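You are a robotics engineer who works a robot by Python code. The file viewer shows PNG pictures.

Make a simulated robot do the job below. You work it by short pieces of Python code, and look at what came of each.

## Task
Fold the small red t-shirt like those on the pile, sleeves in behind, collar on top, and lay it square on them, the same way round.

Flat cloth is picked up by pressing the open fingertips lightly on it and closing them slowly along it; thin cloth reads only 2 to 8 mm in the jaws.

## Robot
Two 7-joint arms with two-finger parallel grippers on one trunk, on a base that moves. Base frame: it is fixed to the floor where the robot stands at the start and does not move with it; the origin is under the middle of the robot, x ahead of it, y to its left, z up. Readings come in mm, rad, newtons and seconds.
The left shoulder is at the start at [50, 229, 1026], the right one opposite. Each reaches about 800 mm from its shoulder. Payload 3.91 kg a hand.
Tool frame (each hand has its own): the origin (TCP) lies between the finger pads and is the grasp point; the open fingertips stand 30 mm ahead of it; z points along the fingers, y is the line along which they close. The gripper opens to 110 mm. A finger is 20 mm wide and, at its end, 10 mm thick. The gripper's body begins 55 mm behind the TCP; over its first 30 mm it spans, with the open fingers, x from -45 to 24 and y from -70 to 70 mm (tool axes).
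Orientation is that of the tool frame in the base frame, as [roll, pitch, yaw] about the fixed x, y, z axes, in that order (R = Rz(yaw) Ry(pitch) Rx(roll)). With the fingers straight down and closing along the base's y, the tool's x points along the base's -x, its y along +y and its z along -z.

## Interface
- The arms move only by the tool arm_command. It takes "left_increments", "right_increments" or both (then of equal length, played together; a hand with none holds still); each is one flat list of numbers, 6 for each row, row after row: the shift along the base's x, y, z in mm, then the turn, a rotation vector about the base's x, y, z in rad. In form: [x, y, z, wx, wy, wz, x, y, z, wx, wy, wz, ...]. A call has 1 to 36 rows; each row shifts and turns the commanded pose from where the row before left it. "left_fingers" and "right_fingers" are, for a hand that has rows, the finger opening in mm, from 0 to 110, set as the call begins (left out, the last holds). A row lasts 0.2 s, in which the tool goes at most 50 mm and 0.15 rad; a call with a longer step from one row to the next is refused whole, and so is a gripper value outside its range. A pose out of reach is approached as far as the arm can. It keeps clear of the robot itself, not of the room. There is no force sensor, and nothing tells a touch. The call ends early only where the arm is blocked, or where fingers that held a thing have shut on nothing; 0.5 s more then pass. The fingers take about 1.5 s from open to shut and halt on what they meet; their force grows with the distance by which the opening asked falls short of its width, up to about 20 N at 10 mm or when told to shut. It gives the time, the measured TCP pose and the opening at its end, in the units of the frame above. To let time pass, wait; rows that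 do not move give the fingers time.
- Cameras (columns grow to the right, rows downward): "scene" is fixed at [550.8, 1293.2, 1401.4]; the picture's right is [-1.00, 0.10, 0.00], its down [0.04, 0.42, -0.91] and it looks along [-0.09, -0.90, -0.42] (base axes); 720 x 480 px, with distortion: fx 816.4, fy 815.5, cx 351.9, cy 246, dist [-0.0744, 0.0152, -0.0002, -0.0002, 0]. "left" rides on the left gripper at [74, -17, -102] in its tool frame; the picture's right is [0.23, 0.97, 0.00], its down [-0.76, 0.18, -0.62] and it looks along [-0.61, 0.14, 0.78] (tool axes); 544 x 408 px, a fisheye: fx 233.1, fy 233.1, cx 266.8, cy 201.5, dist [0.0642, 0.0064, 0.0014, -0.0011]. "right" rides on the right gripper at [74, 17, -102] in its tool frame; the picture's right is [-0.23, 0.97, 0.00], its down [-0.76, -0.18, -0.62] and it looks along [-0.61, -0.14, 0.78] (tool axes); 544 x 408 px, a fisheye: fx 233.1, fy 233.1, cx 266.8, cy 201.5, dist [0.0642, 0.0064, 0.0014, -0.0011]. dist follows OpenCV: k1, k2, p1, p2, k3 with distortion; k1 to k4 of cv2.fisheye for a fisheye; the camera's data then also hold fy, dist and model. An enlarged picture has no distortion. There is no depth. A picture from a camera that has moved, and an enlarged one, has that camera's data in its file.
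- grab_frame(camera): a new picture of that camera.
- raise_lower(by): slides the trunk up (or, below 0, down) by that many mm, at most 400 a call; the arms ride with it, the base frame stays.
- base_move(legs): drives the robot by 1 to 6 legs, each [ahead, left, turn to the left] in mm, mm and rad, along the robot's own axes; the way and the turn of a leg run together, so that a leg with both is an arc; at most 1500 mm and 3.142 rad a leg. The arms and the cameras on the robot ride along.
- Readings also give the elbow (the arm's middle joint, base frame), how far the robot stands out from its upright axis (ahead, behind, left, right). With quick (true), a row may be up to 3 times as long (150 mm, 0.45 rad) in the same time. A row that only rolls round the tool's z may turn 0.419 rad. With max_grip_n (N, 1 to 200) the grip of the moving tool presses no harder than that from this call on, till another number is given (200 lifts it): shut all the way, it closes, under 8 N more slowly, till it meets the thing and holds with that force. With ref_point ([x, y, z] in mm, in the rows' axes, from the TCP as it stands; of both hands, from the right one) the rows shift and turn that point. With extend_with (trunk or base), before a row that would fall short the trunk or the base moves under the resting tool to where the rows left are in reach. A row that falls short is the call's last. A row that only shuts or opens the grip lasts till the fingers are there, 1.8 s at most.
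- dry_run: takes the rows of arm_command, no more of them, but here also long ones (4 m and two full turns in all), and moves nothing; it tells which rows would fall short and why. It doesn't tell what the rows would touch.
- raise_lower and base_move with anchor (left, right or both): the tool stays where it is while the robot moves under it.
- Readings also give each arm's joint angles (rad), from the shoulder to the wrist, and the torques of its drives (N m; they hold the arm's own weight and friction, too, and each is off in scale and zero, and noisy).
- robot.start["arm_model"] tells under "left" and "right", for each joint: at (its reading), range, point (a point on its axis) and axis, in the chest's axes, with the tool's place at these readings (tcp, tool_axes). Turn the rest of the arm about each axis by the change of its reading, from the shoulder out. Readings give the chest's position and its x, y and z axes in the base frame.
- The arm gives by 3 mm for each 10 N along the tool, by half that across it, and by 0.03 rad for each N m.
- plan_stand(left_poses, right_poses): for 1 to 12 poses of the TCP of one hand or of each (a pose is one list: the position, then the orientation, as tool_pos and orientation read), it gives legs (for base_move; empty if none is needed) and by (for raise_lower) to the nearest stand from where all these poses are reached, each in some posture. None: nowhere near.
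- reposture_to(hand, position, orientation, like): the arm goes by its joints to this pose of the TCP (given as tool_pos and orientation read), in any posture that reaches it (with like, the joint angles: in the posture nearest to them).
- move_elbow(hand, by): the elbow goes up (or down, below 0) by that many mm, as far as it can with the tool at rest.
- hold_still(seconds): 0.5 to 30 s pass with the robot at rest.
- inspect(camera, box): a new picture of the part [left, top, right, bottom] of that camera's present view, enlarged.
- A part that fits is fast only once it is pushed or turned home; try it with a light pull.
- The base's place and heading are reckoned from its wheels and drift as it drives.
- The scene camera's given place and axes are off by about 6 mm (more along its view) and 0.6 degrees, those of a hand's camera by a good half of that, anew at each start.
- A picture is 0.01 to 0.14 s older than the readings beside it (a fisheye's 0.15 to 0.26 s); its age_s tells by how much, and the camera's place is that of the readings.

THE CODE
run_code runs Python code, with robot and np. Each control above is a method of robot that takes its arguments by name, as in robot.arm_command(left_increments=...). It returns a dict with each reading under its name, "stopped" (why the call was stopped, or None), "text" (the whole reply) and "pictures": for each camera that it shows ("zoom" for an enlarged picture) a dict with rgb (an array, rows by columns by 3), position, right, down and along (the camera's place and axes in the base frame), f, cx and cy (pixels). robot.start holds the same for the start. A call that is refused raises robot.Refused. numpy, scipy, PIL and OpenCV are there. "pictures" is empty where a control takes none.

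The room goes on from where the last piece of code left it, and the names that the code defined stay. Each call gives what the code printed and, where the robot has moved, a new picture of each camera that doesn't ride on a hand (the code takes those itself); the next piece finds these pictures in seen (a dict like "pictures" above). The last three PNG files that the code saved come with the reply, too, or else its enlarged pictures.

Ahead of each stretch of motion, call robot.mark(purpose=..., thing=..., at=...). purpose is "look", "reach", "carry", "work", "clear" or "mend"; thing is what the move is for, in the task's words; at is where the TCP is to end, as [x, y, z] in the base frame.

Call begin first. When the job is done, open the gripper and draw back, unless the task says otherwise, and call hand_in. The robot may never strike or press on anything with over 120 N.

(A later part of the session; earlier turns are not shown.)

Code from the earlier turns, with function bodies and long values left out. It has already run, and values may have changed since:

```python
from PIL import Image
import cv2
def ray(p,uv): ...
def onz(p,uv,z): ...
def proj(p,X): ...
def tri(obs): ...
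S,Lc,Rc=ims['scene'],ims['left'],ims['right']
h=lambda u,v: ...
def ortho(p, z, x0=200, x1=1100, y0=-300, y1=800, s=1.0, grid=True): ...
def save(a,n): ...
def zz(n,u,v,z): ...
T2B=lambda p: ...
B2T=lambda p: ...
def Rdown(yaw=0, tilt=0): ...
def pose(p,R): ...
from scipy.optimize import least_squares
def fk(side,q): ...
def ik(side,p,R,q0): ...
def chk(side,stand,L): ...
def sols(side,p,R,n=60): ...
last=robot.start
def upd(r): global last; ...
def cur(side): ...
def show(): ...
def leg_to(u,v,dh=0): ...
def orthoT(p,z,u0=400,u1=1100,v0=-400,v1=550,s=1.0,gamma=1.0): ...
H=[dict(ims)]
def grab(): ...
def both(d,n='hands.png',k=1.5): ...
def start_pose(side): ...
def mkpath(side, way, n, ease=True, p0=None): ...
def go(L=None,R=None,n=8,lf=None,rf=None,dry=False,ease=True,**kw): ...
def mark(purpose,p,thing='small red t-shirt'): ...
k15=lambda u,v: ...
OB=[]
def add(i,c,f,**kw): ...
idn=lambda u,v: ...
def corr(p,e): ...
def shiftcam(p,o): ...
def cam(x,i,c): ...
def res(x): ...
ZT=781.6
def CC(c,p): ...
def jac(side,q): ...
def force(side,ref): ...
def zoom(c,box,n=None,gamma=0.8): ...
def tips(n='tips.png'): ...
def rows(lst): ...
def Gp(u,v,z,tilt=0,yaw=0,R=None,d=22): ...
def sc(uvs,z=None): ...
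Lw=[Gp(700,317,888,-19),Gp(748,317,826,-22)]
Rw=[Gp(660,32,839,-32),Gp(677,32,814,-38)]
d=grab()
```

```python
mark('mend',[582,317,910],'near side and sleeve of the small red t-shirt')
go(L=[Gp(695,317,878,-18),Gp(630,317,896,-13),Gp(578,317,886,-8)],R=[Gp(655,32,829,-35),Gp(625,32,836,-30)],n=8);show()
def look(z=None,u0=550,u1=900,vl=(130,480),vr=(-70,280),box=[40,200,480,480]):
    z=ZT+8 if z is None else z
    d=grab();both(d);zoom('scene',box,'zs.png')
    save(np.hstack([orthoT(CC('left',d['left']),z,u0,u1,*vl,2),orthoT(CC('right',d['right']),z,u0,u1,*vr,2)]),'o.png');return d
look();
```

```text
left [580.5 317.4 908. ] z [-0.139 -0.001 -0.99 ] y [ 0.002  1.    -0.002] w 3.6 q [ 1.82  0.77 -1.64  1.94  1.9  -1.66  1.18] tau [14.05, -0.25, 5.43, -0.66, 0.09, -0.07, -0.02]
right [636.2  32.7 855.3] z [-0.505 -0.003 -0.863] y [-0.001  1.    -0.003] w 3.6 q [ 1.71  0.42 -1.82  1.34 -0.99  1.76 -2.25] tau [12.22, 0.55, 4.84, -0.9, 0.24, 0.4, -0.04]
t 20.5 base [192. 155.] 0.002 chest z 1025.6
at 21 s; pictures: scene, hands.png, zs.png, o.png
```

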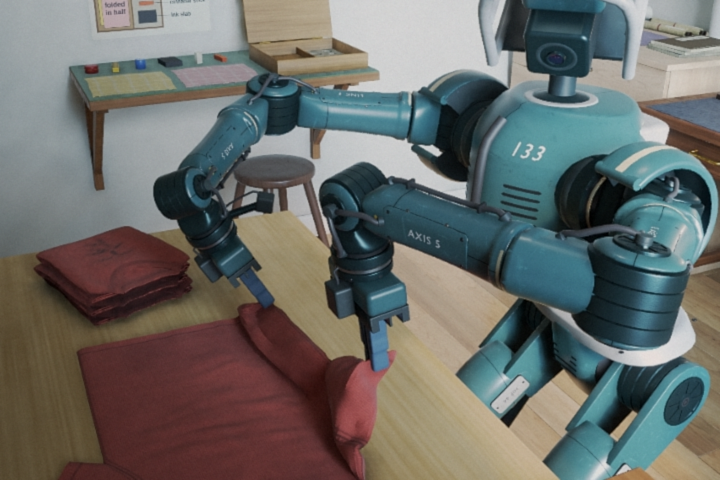

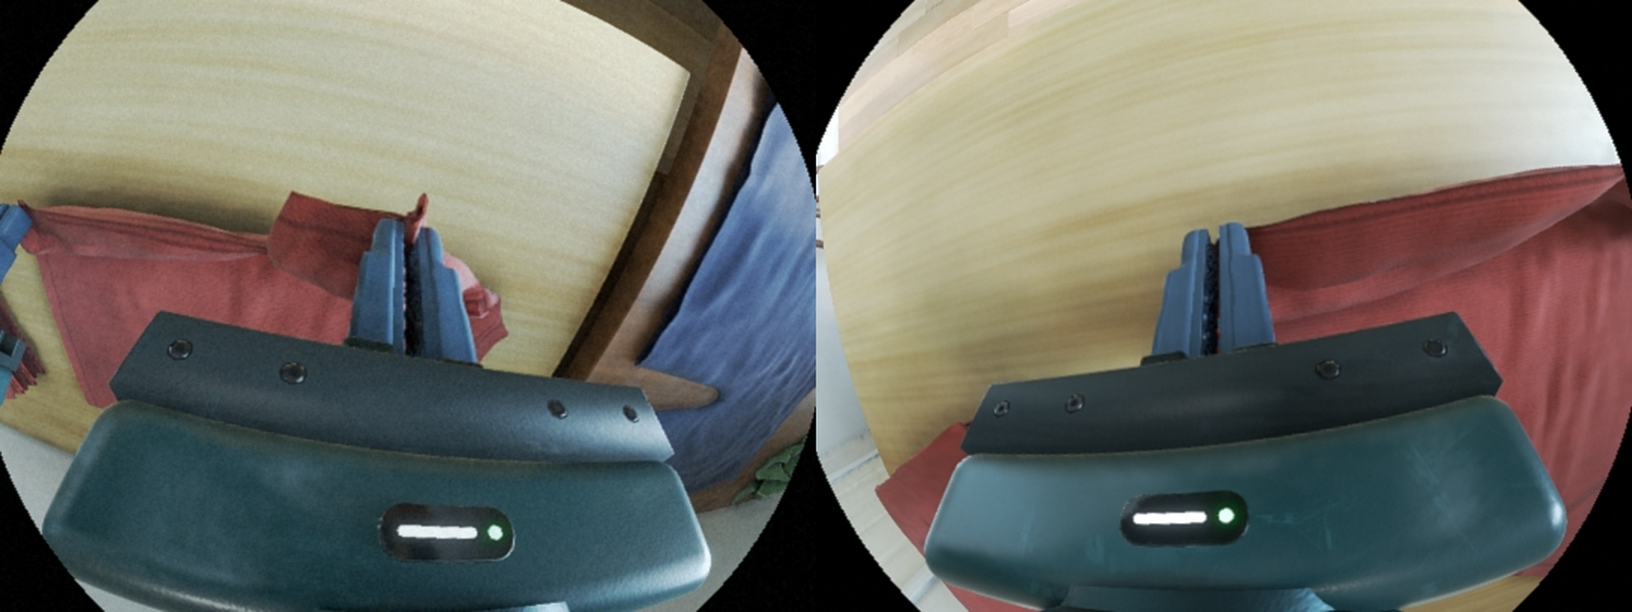

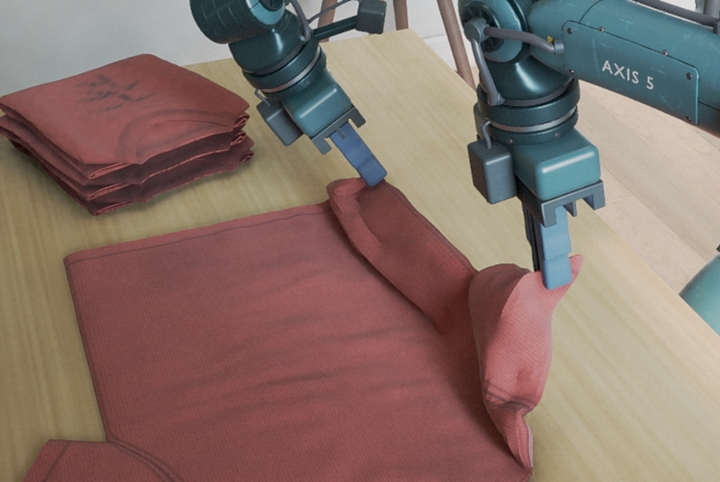

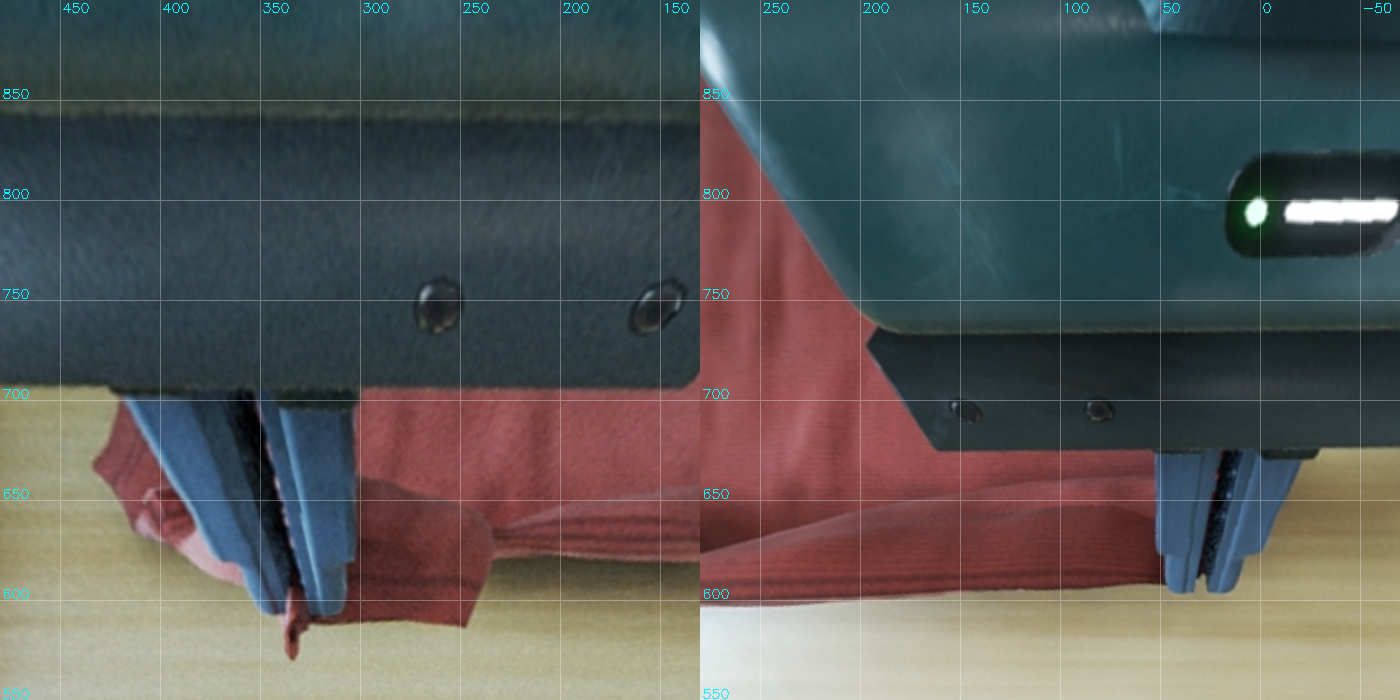

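```python
mark('work',[718,317,840],'near side and sleeve of the small red t-shirt')
go(L=[Gp(630,317,878,-15),Gp(678,317,854,-23),Gp(706,317,820,-30)],R=[Gp(648,30,826,-36),Gp(663,28,812,-40)],n=8);show()
look();
```

```text
left [717.3 317.2 838.3] z [-0.499 -0.001 -0.867] y [-0.001  1.    -0.001] w 3.6 q [ 1.59  0.29 -1.72  0.83  1.96 -1.92  0.57] tau [20.65, 0.46, 3.74, -0.44, 0.04, -0.46, 0.02]
right [677.2  28.4 828.9] z [-0.64   0.002 -0.768] y [0.001 1.    0.001] w 3.6 q [ 1.59  0.23 -1.84  0.87 -0.97  1.95 -2.48] tau [13.6, 1.0, 3.74, -0.38, 0.14, 0.38, 0.04]
t 22.9 base [192. 155.] 0.002 chest z 1026.6
at 23 s; pictures: scene, hands.png, zs.png, o.png
```

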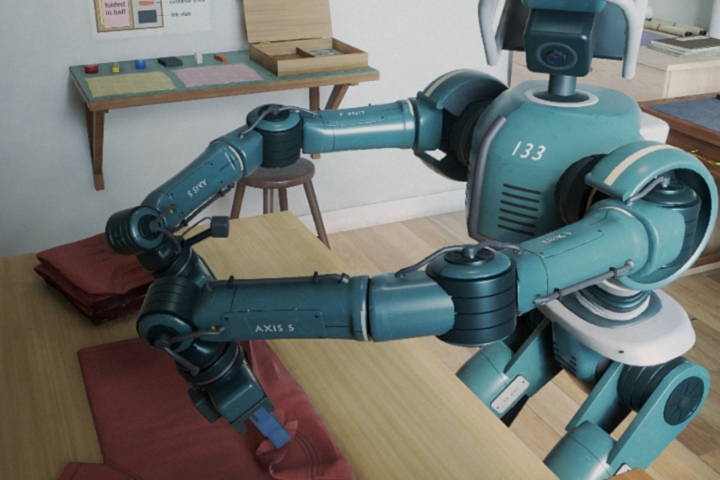

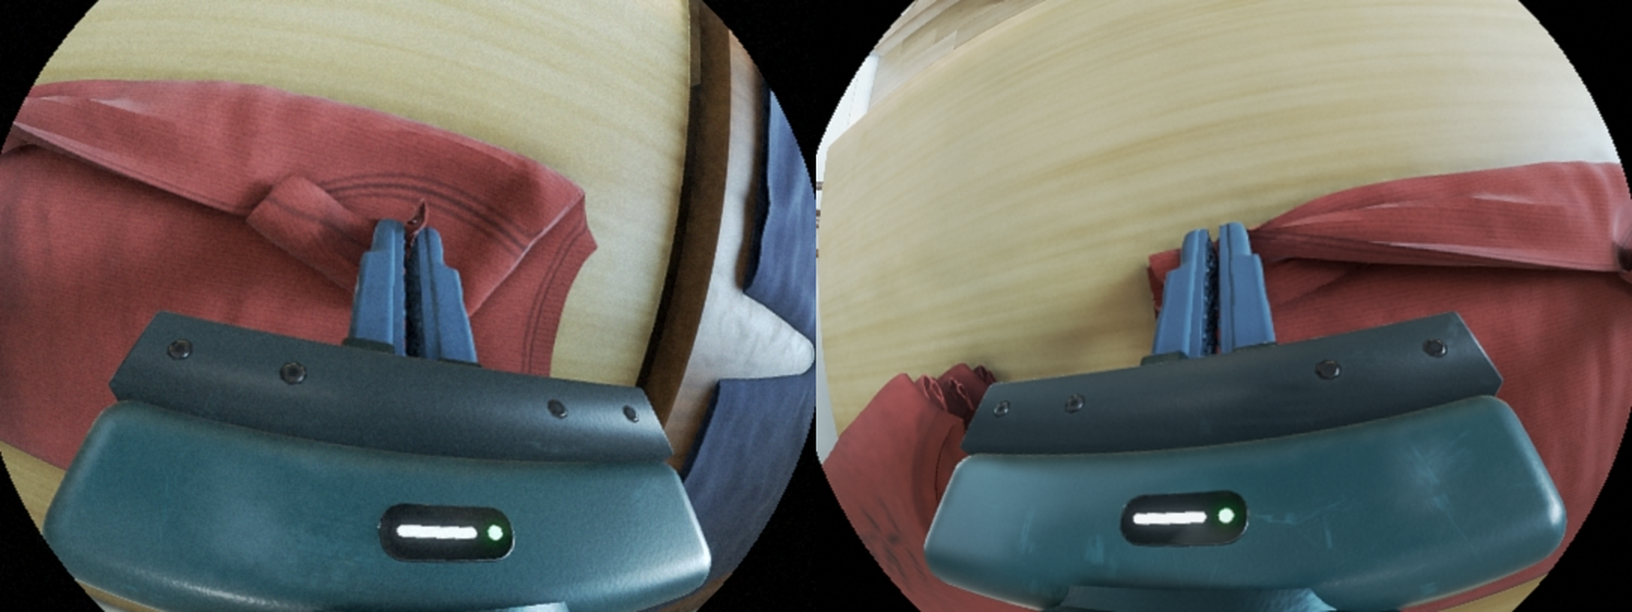

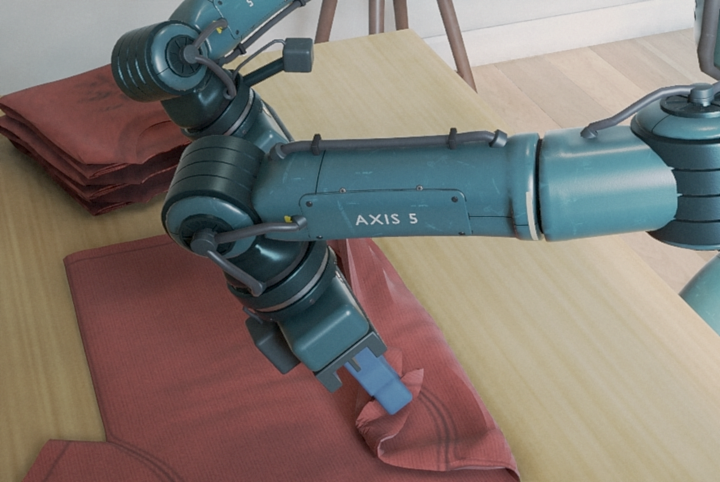

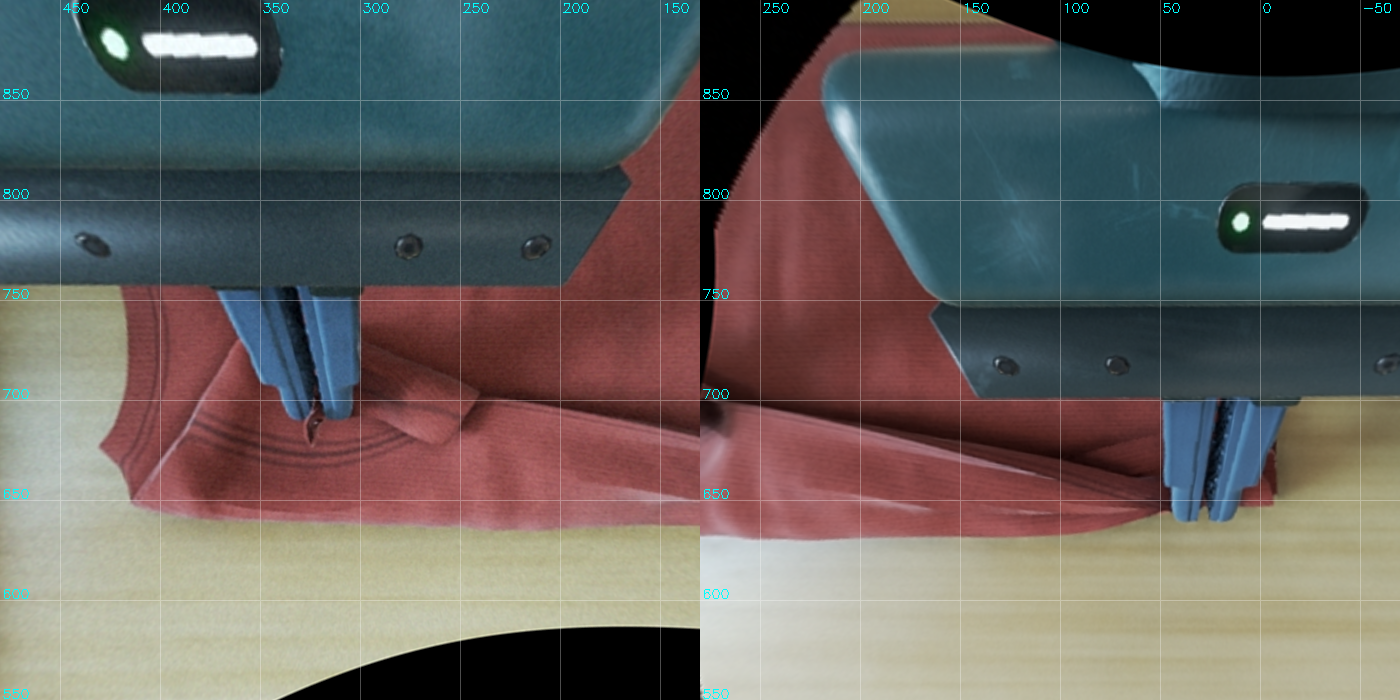

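```python
mark('clear',[780,317,880],'near side and sleeve of the small red t-shirt')
go(L=[Gp(712,317,818,-29)],R=[Gp(669,28,810,-39)],n=3,lf=32,rf=32)
go(L=[Gp(750,317,815,-18),Gp(778,317,828,-6),Gp(790,317,880,10)],R=[Gp(700,28,806,-28),Gp(730,28,818,-16),Gp(760,28,880,0)],n=8);show()
look();
```

```text
left [786.3 317.2 901.5] z [ 0.173  0.003 -0.985] y [0.001 1.    0.004] w 31.7 q [ 1.78  0.48 -1.73  1.24  1.64 -1.45  0.76] tau [19.42, 0.19, 5.31, -0.76, -0.21, 0.18, 0.03]
right [760.   27.5 901.5] z [ 0.009  0.007 -1.   ] y [0.    1.    0.007] w 31.7 q [ 1.84  0.36 -1.83  1.17 -1.28  1.51 -2.38] tau [12.79, -0.1, 4.78, -1.73, 0.0, 0.12, -0.03]
t 26.0 base [192. 155.] 0.002 chest z 1026.7
at 26 s; pictures: scene, hands.png, zs.png, o.png
```

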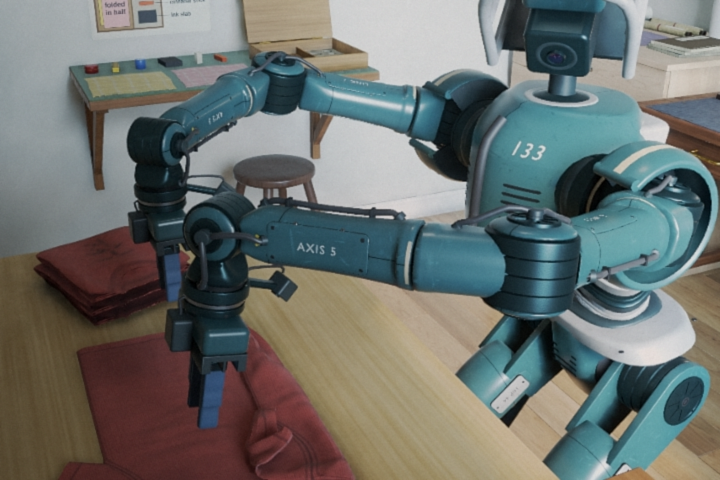

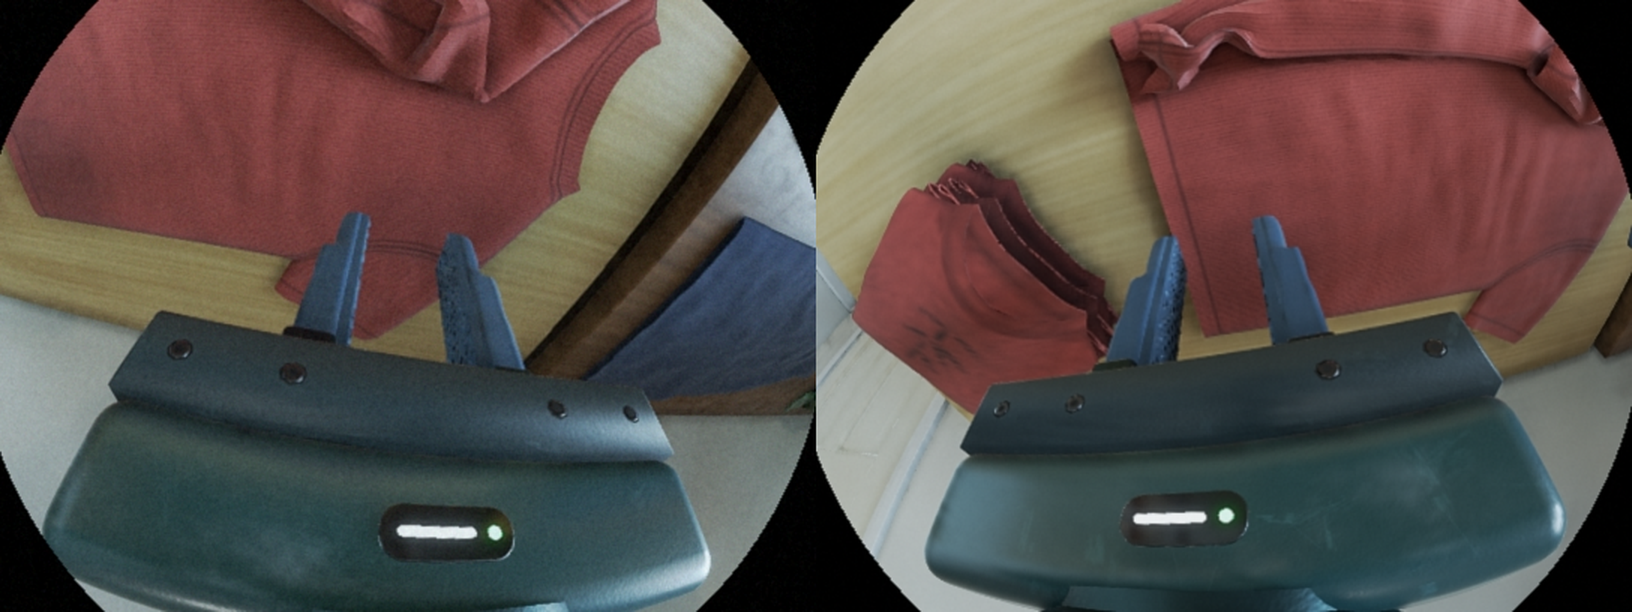

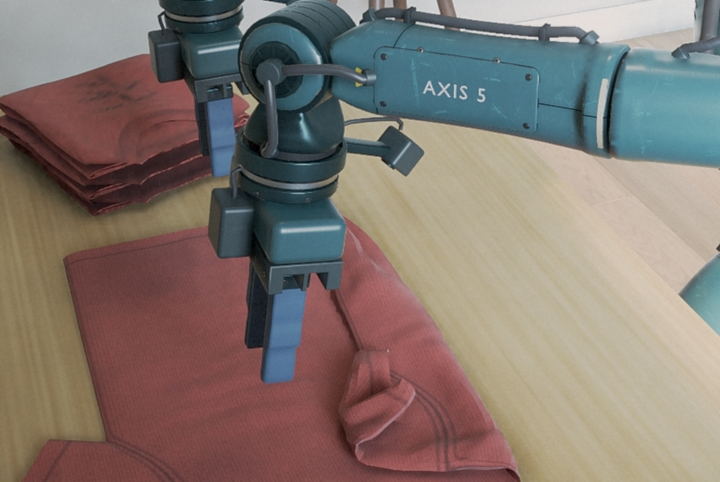

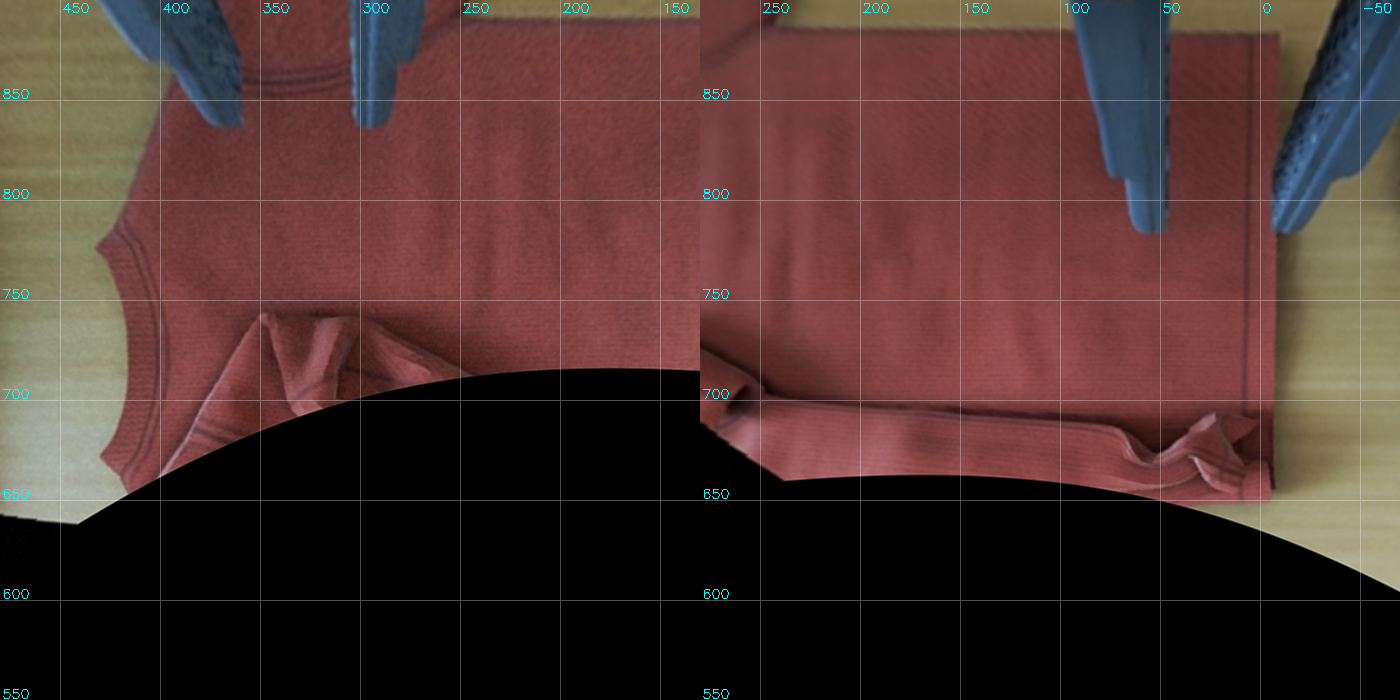

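```python
zoom('right',[170,0,290,90],'z1.png',0.7);zoom('left',[220,0,380,100],'z2.png',0.7);zoom('scene',[220,385,350,480],'z3.png',0.7);
```

```text
at 26 s; pictures: z1.png, z2.png, z3.png
```

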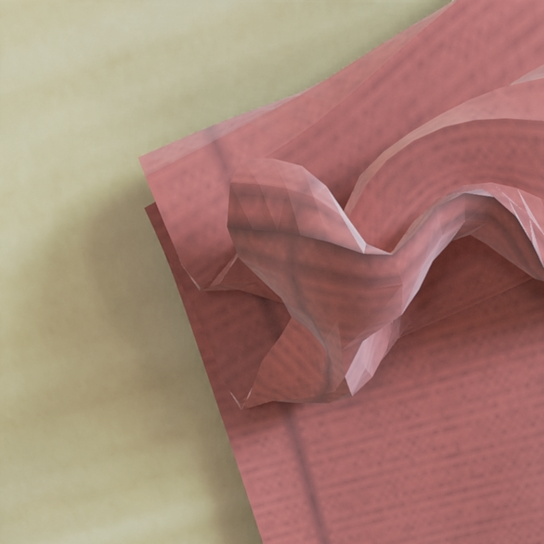

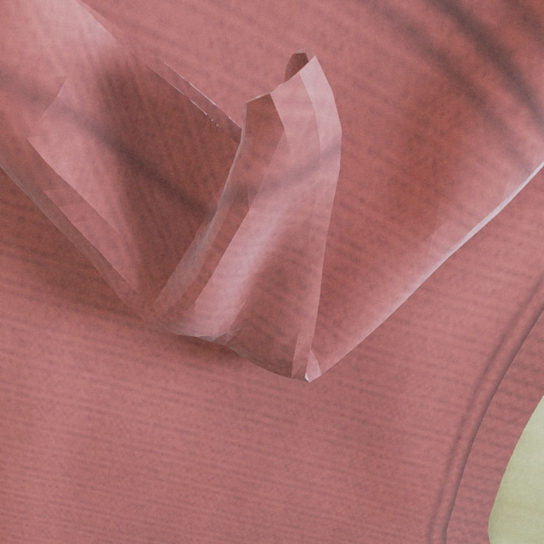

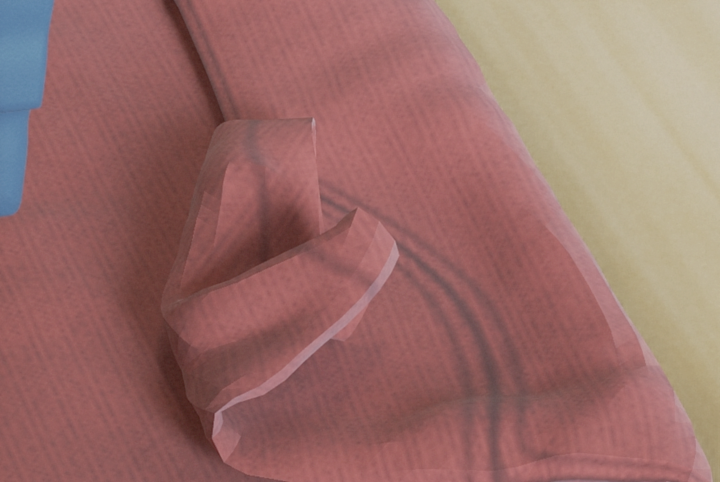

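```python
a1,p1=zoom('right',[170,0,290,90]);a2,p2=zoom('left',[220,0,380,100]);a3,p3=zoom('scene',[220,385,350,480])
def czoom(c,pz,pfull):
    # apply the mount correction of the full camera to an enlarged view
    q=CC(c,pfull);A=np.stack([pfull[k] for k in('right','down','along')],1);B=np.stack([q[k] for k in('right','down','along')],1)
    D=B@np.linalg.inv(A);o=dict(pz);o['position']=q['position']
    for k in('right','down','along'):o[k]=D@pz[k]
    return o
d=H[-1];p1=czoom('right',p1,d['right']);p2=czoom('left',p2,d['left']);p3=czoom('scene',p3,d['scene'])
def T3(*obs):
    X,e=tri(obs);return B2T(X).round(0),e
print('tip',T3((p2,(313,55)),(p3,(398,252))),'tip2',T3((p2,(247,99)),(p3,(357,209))))
print('U1',T3((p2,(310,380)),(p3,(215,425))),'U2',T3((p2,(155,320)),(p3,(165,305))))
for z in (790,800,810): print(z,B2T(onz(p1,[(232,182),(232,225),(300,170),(243,405),(352,393),(140,157),(198,288),(480,190)],z))[:,:2].round(0).tolist(),'low',B2T(onz(p3,[(314,119)],z))[:,:2].round(0))
zoom('scene',[200,300,330,390],'z1.png',0.7)
a,p=zoom('scene',[440,150,720,480],'z2.png');p=czoom('scene',p,d['scene'])
im=a.copy()
for du in (0,50,100,150):
    for z in (700,750,800,850,900):
        uv=proj(p,T2B([192+du,155,z]))[0];cv2.circle(im,tuple(int(x) for x in uv),2,(255,255,0),-1);cv2.putText(im,f'{du},{z}',tuple(int(x) for x in uv),0,0.3,(255,0,0),1)
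Image.fromarray(im).resize((1440,964)).save('z2.png')
```

```text
tip (array([687., 321., 809.]), [0.8, 0.8]) tip2 (array([694., 311., 816.]), [2.1, 2.1])
U1 (array([741., 348., 798.]), [1.0, 1.0]) U2 (array([738., 302., 797.]), [1.1, 1.1])
790 [[656.0, 11.0], [662.0, 8.0], [658.0, 24.0], [691.0, -1.0], [694.0, 23.0], [649.0, -5.0], [670.0, -2.0], [668.0, 57.0]] low [[679. 240.]]
800 [[658.0, 13.0], [663.0, 10.0], [659.0, 25.0], [690.0, 2.0], [693.0, 25.0], [651.0, -2.0], [670.0, 0.0], [669.0, 57.0]] low [[683. 253.]]
810 [[659.0, 14.0], [664.0, 12.0], [660.0, 26.0], [690.0, 4.0], [693.0, 26.0], [652.0, 0.0], [671.0, 3.0], [669.0, 56.0]] low [[687. 267.]]
at 26 s; pictures: z1.png, z2.png
```

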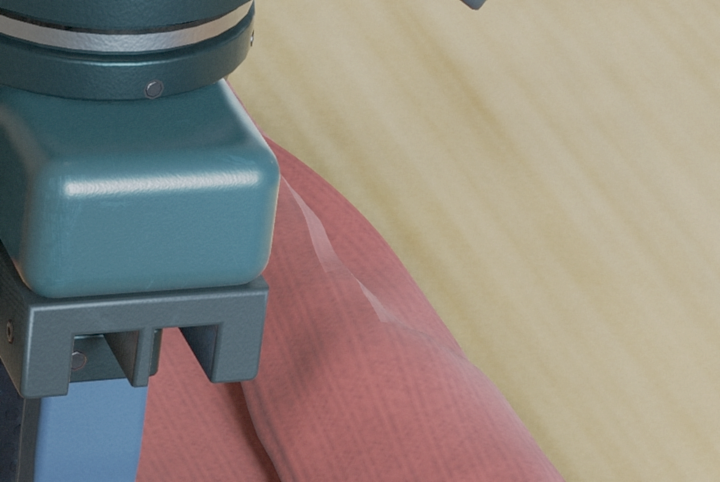

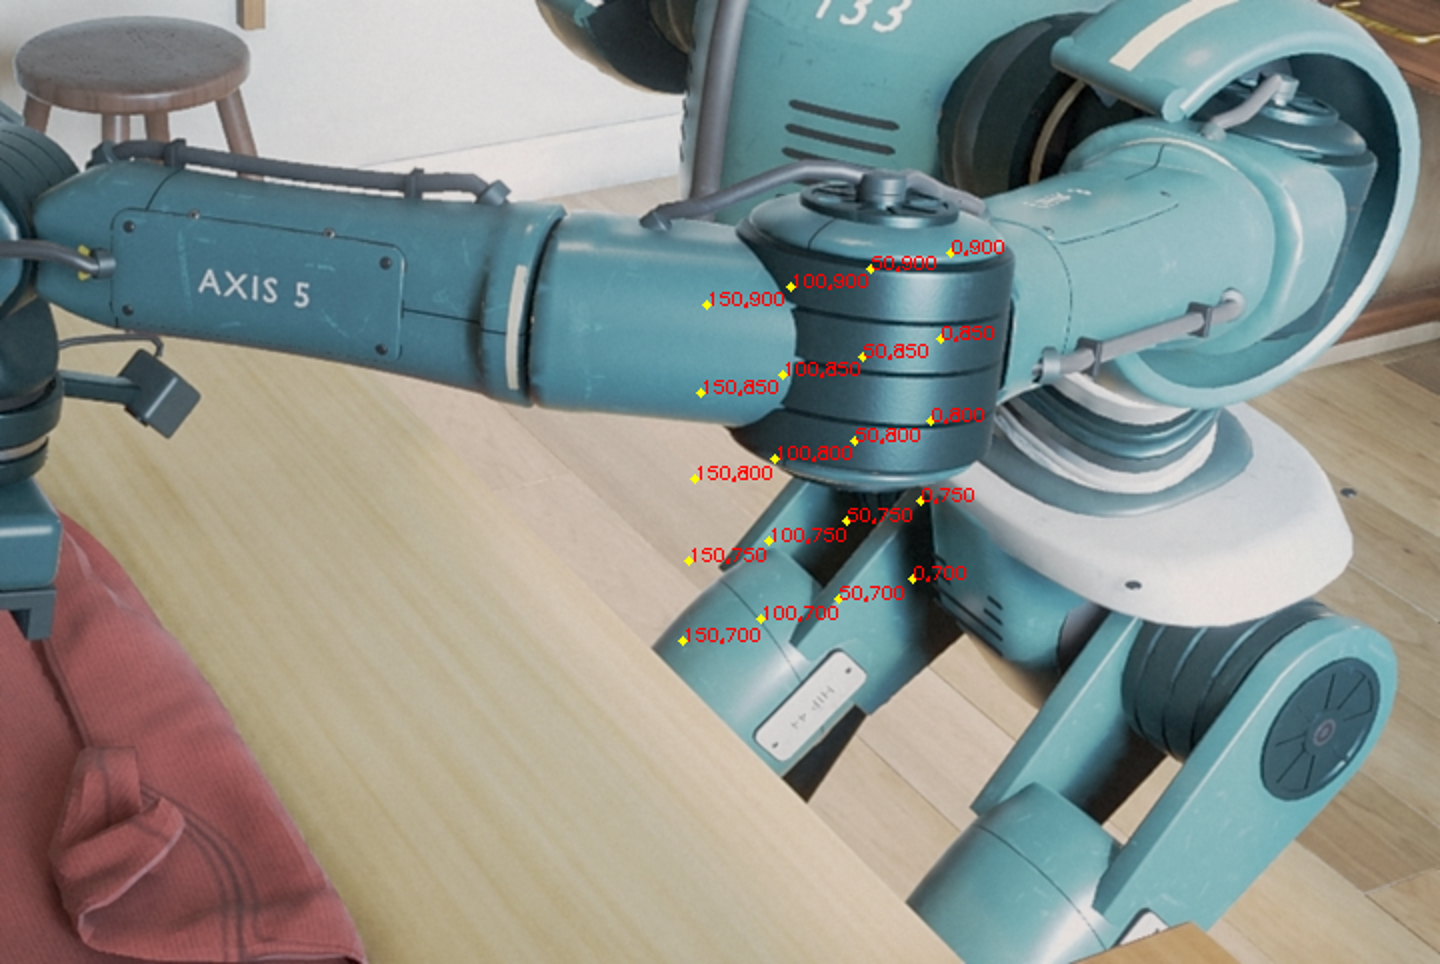

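```python
Lw=[Gp(715,318,885,25,-50),Gp(645,318,852,45,-90)];Rw=[Gp(690,22,885,22,-50),Gp(620,18,852,45,-90)]
go(L=Lw,R=Rw,n=17,dry=True)
mark('mend',Lw[-1][0],'turned-back sleeve tip and hem corner of the small red t-shirt')
go(L=Lw,R=Rw,n=17,lf=34,rf=34);show()
d=grab();both(d);zoom('scene',[180,280,400,480],'zs.png',0.7);tips()
```

```text
every row is in reach
left [629.3 317.3 867.5] z [ 0.704  0.    -0.71 ] y [0.71  0.    0.704] w 34.6 q [ 1.89  0.84 -2.    2.38  0.77 -1.32  0.15] tau [12.15, -1.12, 4.69, -0.53, -0.52, -0.07, -0.08]
right [604.2  17.6 867.7] z [ 0.707  0.006 -0.707] y [ 0.707 -0.001  0.707] w 34.6 q [ 1.91  0.73 -2.01  2.44 -2.37  1.39  0.29] tau [8.16, -0.76, 4.2, -0.32, -0.49, 0.16, -0.02]
t 29.8 base [192. 155.] 0.002 chest z 1025.3
at 30 s; pictures: scene, hands.png, zs.png, tips.png
```

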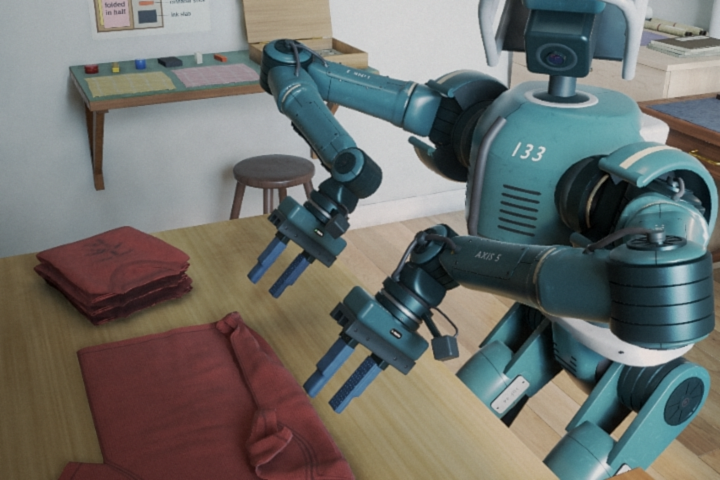

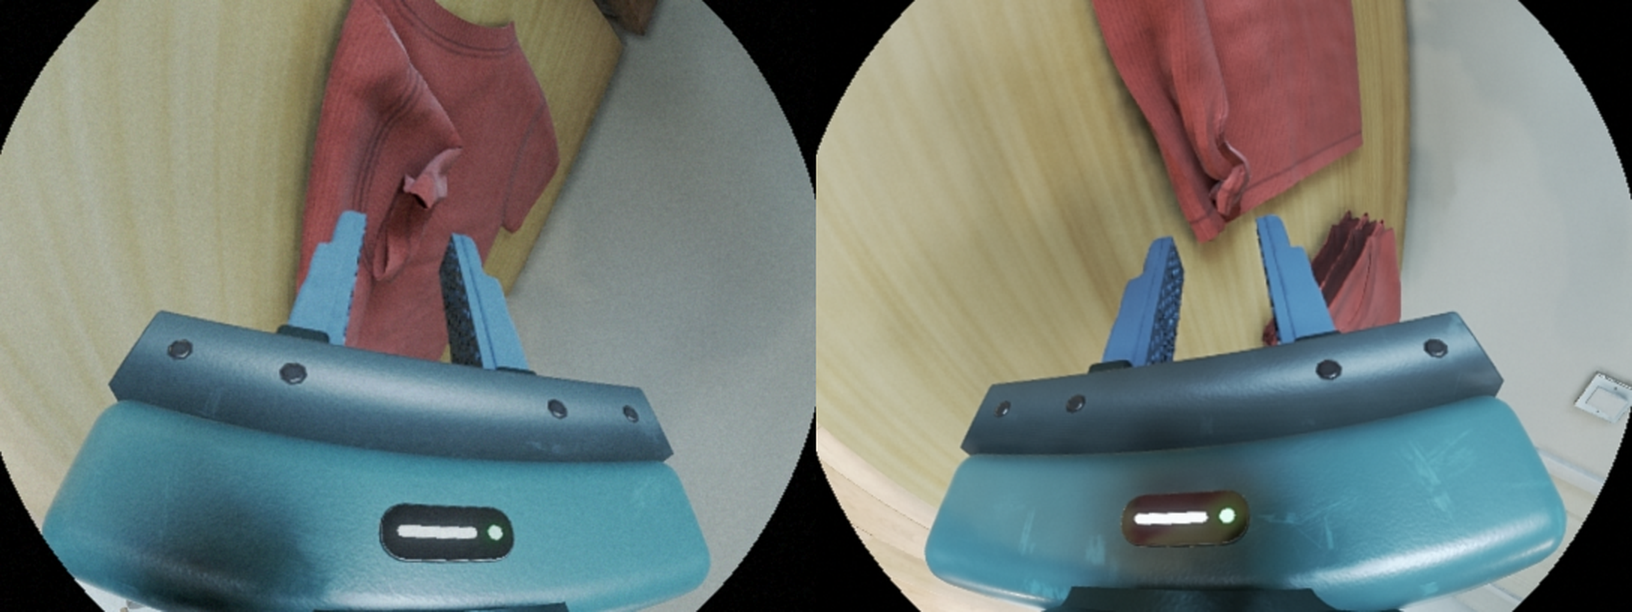

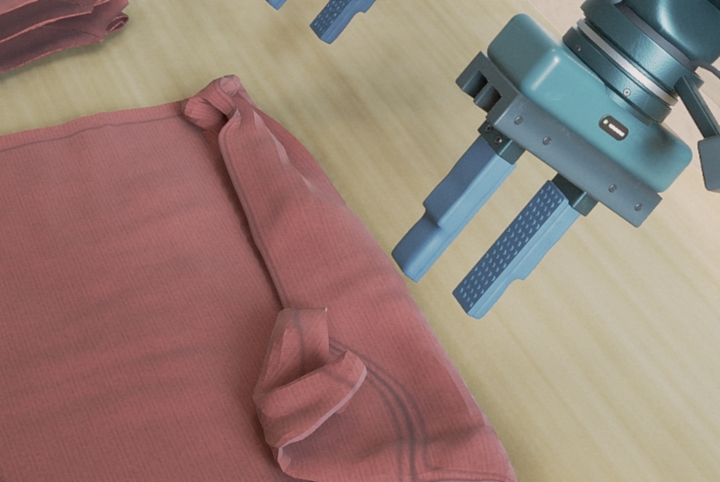

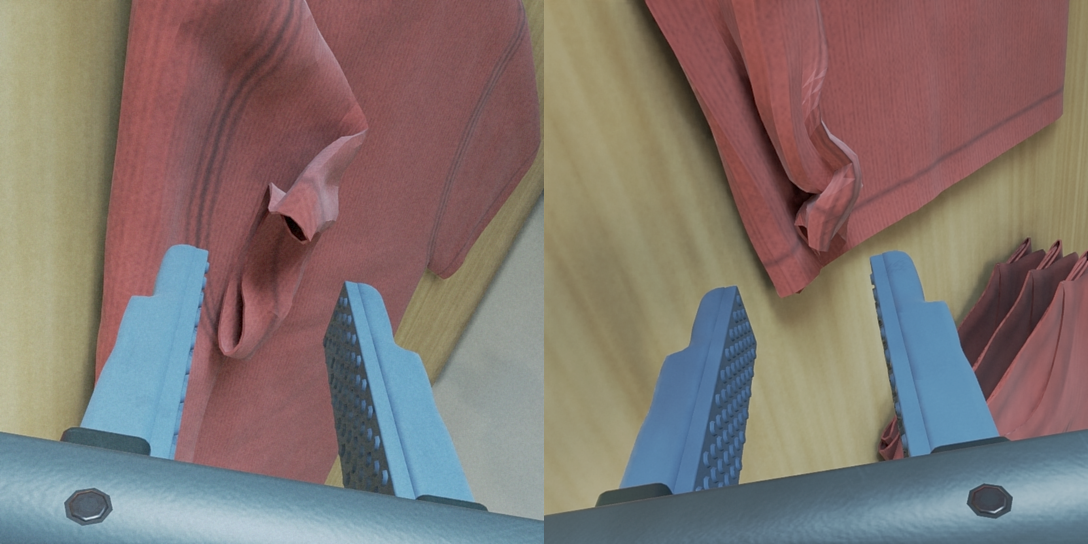

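```python
d=H[-1]
a4,p4=zoom('right',[240,85,320,165],'z1.png',0.7);a5,p5=zoom('left',[235,85,335,195],'z2.png',0.7);a6,p6=zoom('scene',[195,295,275,355],'z3.png',0.7)
p4=czoom('right',p4,d['right']);p5=czoom('left',p5,d['left']);p6=czoom('scene',p6,d['scene'])
def ann(a,p,pts,n):
    im=a.copy()
    for i,q in enumerate(pts):
        uv=tuple(int(x) for x in proj(p,T2B(q))[0]);cv2.circle(im,uv,3,(255,255,0),-1);cv2.putText(im,str(i),uv,0,0.5,(0,255,255),1)
    save(im,n)
pts=[(659,13,z) for z in (790,800,810)]+[(690,1,z) for z in (790,800)]+[(693,25,z) for z in (790,800,810)]+[(650,-4,790)]
ann(a4,p4,pts,'z1.png');ann(a6,p6,pts,'z3.png');ann(a5,p5,[(687,321,809),(694,311,816),(741,348,798),(738,302,797),(683,253,800),(680,318,790)],'z2.png')
```

```text
at 30 s; pictures: z1.png, z3.png, z2.png
```

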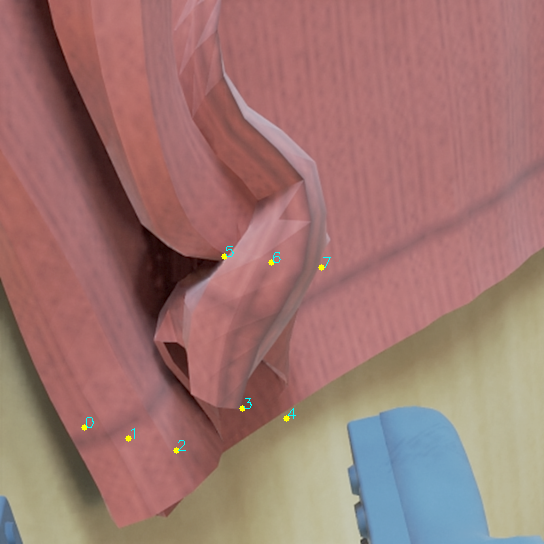

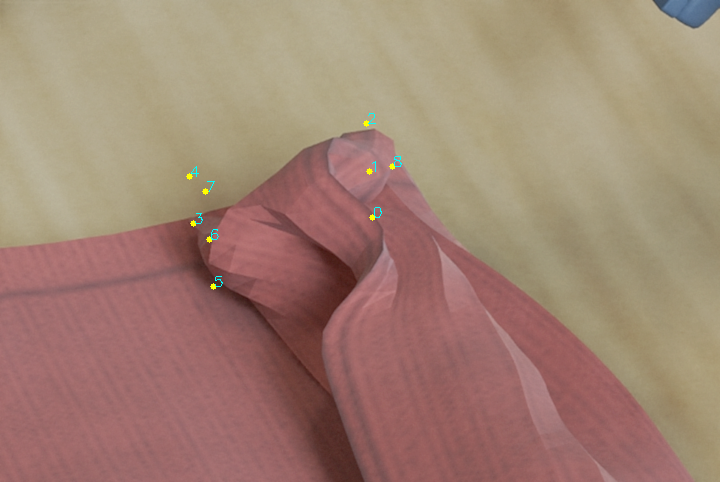

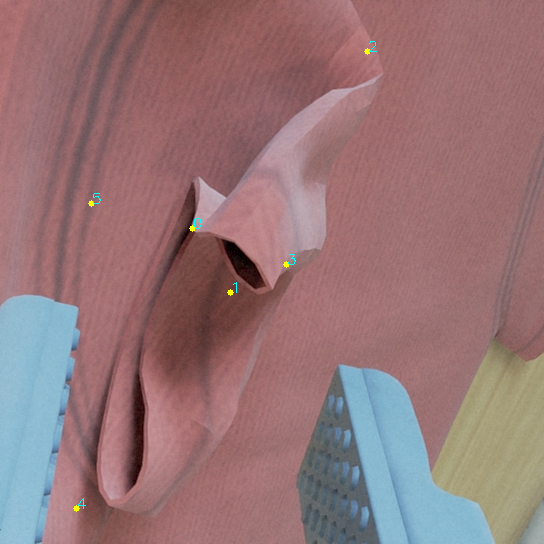

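```python
def toolpt(side,q): p,R=cur(side);return p+R@np.array(q,float)
Zs={}
for side in('left','right'):
    a,pz=zoom(side,[200,120,360,230]);Zs[side]=pz;w=last[side+'_width']/2
    a=cv2.resize(a,None,fx=1.5,fy=1.5,interpolation=cv2.INTER_CUBIC)
    for pp,col in((pz,(255,255,0)),(czoom(side,pz,d[side]),(0,255,0))):
        for x in(-10,10):
            for y in(-w,w,-w-10,w+10):
                uv=(proj(pp,toolpt(side,[x,y,30]))[0]+.5)*1.5-.5;cv2.circle(a,tuple(int(t) for t in uv),3,col,-1)
    Zs[side+'a']=a
save(np.hstack([Zs['lefta'],Zs['righta']]),'z1.png')
print('apex corner',T3((p4,(120,527)),(p1,(140,157))),'tail',T3((p4,(240,405)),(p1,(232,182))),T3((p6,(333,140)),(p1,(232,190))),'corner',T3((p4,(288,382)),(p1,(243,405))))
print('sleeve',T3((p5,(268,291)),(p2,(247,99))),T3((p5,(268,291)),(p3,(357,209))),T3((p5,(381,74)),(p2,(310,380))),T3((p5,(381,74)),(p3,(215,425))))
```

```text
apex corner (array([652.,   0., 801.]), [2.3, 2.3]) tail (array([661.,  18., 822.]), [2.2, 2.2]) (array([662.,  13., 808.]), [3.0, 3.0]) corner (array([691.,   4., 800.]), [2.5, 2.5])
sleeve (array([697., 311., 821.]), [2.0, 2.0]) (array([695., 316., 822.]), [1.9, 1.9]) (array([740., 346., 803.]), [0.2, 0.2]) (array([741., 347., 800.]), [2.8, 2.8])
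at 30 s; pictures: z1.png
```

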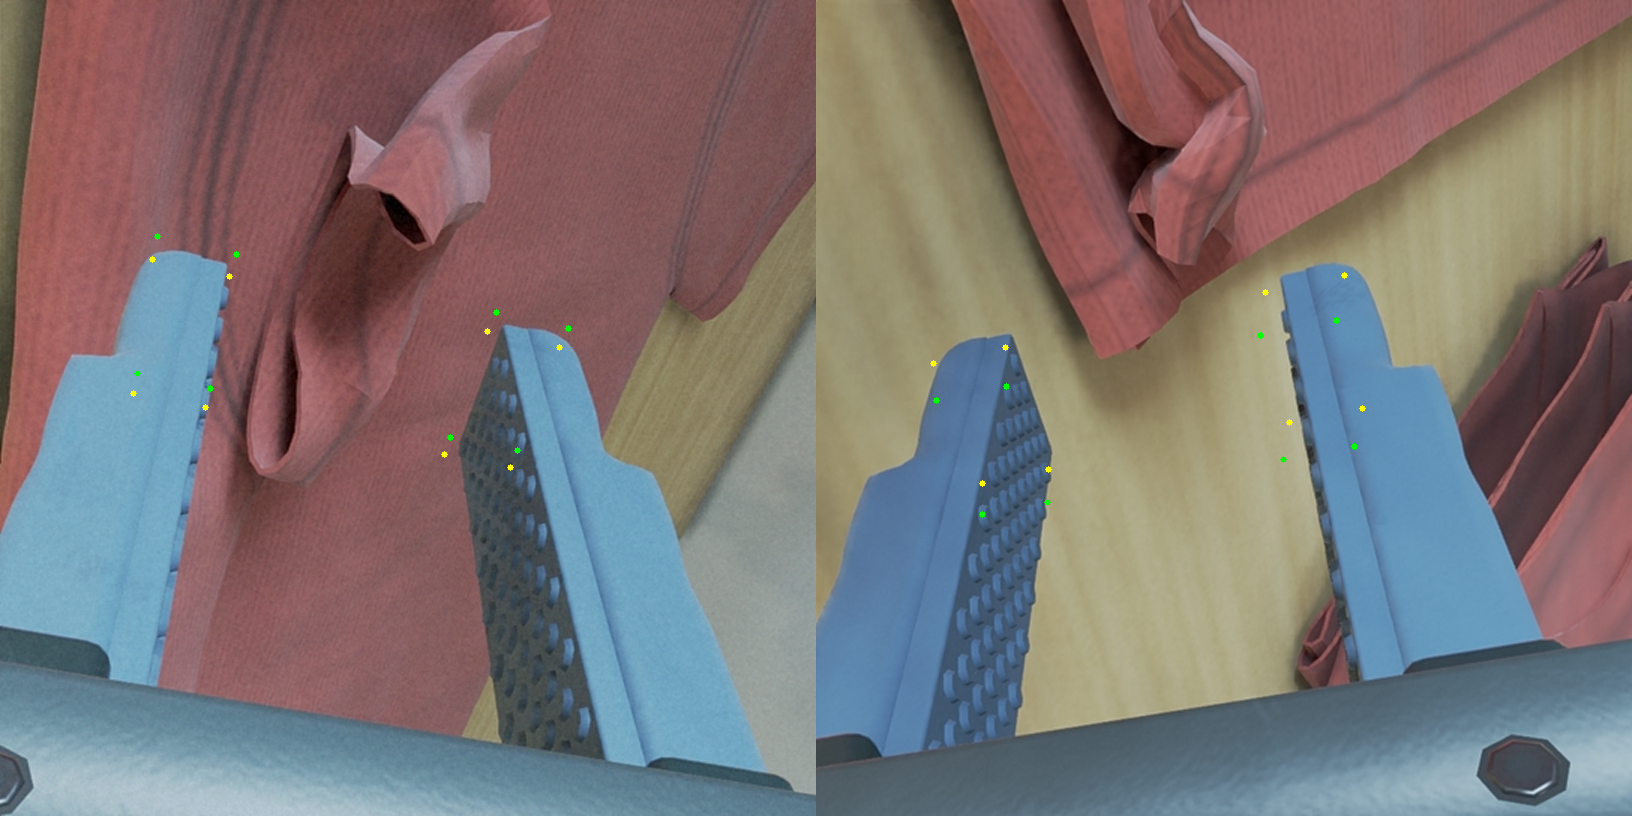

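```python
iN=len(H)-1;iP=iN-1
def z2full(pz,pfull,uv):
    return proj(pfull,pz['position']+ray(pz,uv)[0]*200)[0]
def unc(c,pc,pfull):   # undo czoom
    q=CC(c,pfull);A=np.stack([pfull[k] for k in('right','down','along')],1);B=np.stack([q[k] for k in('right','down','along')],1)
    D=A@np.linalg.inv(B);o=dict(pc);o['position']=pfull['position']
    for k in('right','down','along'):o[k]=D@pc[k]
    return o
r1,r2,r3=unc('right',p1,H[iP]['right']),unc('left',p2,H[iP]['left']),unc('scene',p3,H[iP]['scene'])
r4,r5,r6=unc('right',p4,H[iN]['right']),unc('left',p5,H[iN]['left']),unc('scene',p6,H[iN]['scene'])
OB2=list(OB)
def addz(i,c,pz,**kw):
    for n,uv in kw.items(): OB2.append((i,c,n,z2full(pz,H[i][c],uv)))
addz(iP,'right',r1,Fapex=(140,157),Fcor=(243,405),Ftail=(232,182));addz(iN,'right',r4,Fapex=(120,527),Fcor=(288,382),Ftail=(240,405));addz(iN,'scene',r6,Ftail=(333,140))
addz(iP,'left',r2,Ft=(247,99),FU=(310,380));addz(iN,'left',r5,Ft=(268,291),FU=(381,74));addz(iP,'scene',r3,Ft=(357,209),FU=(215,425))
for i,c,kw in[(iP,'left',dict(hemf2=(43,216),c2b=(579,189),c1b=(661,43))),(iP,'right',dict(hemf2=(1206,336))),(iN,'right',dict(hemf2=(1362,146))),(iN,'left',dict(c2b=(515,22)))]:
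    for n,uv in kw.items(): OB2.append((i,c,n,np.array(k15(*uv))))
OB2.append((iN,'scene','hemf2',np.array([78.3,349.7])))
FT=[]
for side,L in(('left',[((10,1),(505,325)),((-10,1),(460,447)),((10,-1),(226,264))]),('right',[((10,-1),(194,335)),((-10,-1),(236,453)),((10,1),(466,275))])):
    w=last[side+'_width']/2+1
    for (x,sg),uv in L: FT.append((side,toolpt(side,[x,sg*w,30]),z2full(Zs[side],H[iN][side],(np.array(uv)+.5)/1.5-.5)))
names=sorted({o[2] for o in OB2});views=sorted({(o[0],o[1]) for o in OB2 if o[1]!='scene'})
X0={n:np.mean([onz(H[i][c],uv,800 if n[0]=='F' else 784)[0] for i,c,m,uv in OB2 if m==n],0) for n in names}
nv=len(views)*6
def res2(x):
    P=dict(zip(names,x[22+nv:].reshape(-1,3)));E=dict(zip(views,x[22:22+nv].reshape(-1,6)));r=[]
    C={k:corr(cam(x,*k),E[k]) for k in views}
    for i,c,n,uv in OB2: r+=list((proj(C.get((i,c)) or cam(x,i,c),P[n])[0]-uv)/0.8)
    for side,X,uv in FT: r+=list((proj(cam(x,iN,side),X)[0]-uv)/0.8)
    r+=list(x[0:12]/np.tile([2,2,2,.004,.004,.004],2))+list(x[12:18]/[4,4,8,.007,.007,.007])+list(x[18:21]/[8,8,.01])
    r+=list(x[22:22+nv]/np.tile([1.5,1.5,1.5,.004,.004,.004],len(views)))
    r.append((x[21]-783)/1.5)
    for n in names:
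        if n[0]!='F': r.append((P[n][2]-x[21]-(0 if n[:2]=='tc' else 3))/1.5)
    return np.array(r)
x0=np.r_[np.zeros(21),783,np.zeros(nv),np.concatenate([X0[n] for n in names])]
s=least_squares(res2,x0,loss='soft_l1',x_scale='jac',max_nfev=40);XB=s.x
np.set_printoptions(suppress=True,linewidth=160)
print(XB[:18].reshape(3,6).round(4),XB[18:22].round(3));ZT=XB[21]
for n,p in zip(names,XB[22+nv:].reshape(-1,3)):print(n,B2T(p).round(1))
for k,e in zip(views,XB[22:22+nv].reshape(-1,6)):print(k,e.round(3))
print(np.abs(s.fun[:2*len(OB2)+12]).round(1))
```

```text
[[-0.6576  0.2745  1.7282 -0.0058 -0.0009 -0.0046]
 [-1.0304  2.7146 -0.7123  0.0046 -0.0004 -0.0114]
 [-0.8298 -4.2756  2.1884  0.0018 -0.0027  0.0012]] [  0.866   1.353  -0.005 783.031]
FU [741.6 346.1 799.4]
Fapex [657.2 -10.  788. ]
Fcor [699.   -5.5 787.2]
Ft [696.  311.6 819.8]
Ftail [667.3   9.5 810. ]
arm [567.7 248.3 784.4]
c1 [678.7 433.3 785.7]
c1b [673.2 433.1 786. ]
c2 [792.6 430.7 786.1]
c2b [778.1 433.5 785.6]
hem [568.3 -11.1 786.1]
hemf [900.  -16.8 785.5]
hemf2 [890.6 -12.8 787.7]
low [531.5 233.8 786.3]
tcL [424.8 497.7 783.3]
tcR [ 428.5 -391.2  783.2]
tip [475.6 322.8 786.4]
(0, 'left') [ 0.685  0.706  0.129 -0.002  0.003  0.001]
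(0, 'right') [-0.578 -0.7    0.206  0.001 -0.002 -0.002]
(1, 'left') [-0.102  1.027  1.553 -0.003  0.007 -0.003]
(1, 'right') [-0.339 -0.36  -0.574  0.002 -0.001  0.   ]
(2, 'left') [-0.787  2.622 -0.196 -0.003 -0.008 -0.004]
(2, 'right') [-0.18  -2.338 -1.89   0.003  0.002 -0.004]
(7, 'left') [ 0.995  0.525  0.205 -0.001 -0.002  0.002]
(7, 'right') [-0.495  0.208  3.43  -0.    -0.001  0.   ]
(8, 'left') [-1.13   0.959 -0.112 -0.001 -0.001  0.   ]
(8, 'right') [-0.546 -0.551 -0.371  0.002 -0.    -0.001]
[0.3 0.8 0.1 0.5 0.1 1.3 1.7 0.4 1.  0.2 0.2 0.2 0.  0.6 0.4 0.1 0.4 0.1 0.  0.1 0.6 0.  0.6 0.2 0.4 0.1 0.3 0.9 0.1 0.1 0.1 0.2 0.1 1.3 0.1 0.2 0.2 0.  0.
 0.7 0.1 0.4 0.6 0.2 0.6 0.2 0.3 0.8 0.1 0.1 0.1 0.2 0.2 0.3 0.7 0.1 0.1 0.2 0.7 0.1 0.6 0.  0.3 1.2 0.2 0.3 0.1 0.2 0.4 0.2 0.  0.2 0.4 0.5 0.6 0.4 0.  0.
 0.4 0.  0.1 0.5 0.  0.  0.  0.4 0.2 0.2 0.8 0.5 1.2 0.3 1.5 0.2 1.  1.7 0.6 2.5 0.8 0.1 0.5 0.2 0.4 0.1 0.2 0.1 0.  0.  0.6 0.5 0.2 0.6 0.  0.2 0.5 0.7 0.2
 0.5 0.4 0.  0.6 0.5 0.  0.4 0.2 0.9 0.6 0.6]
at 30 s; pictures: none, as the robot has not moved
```

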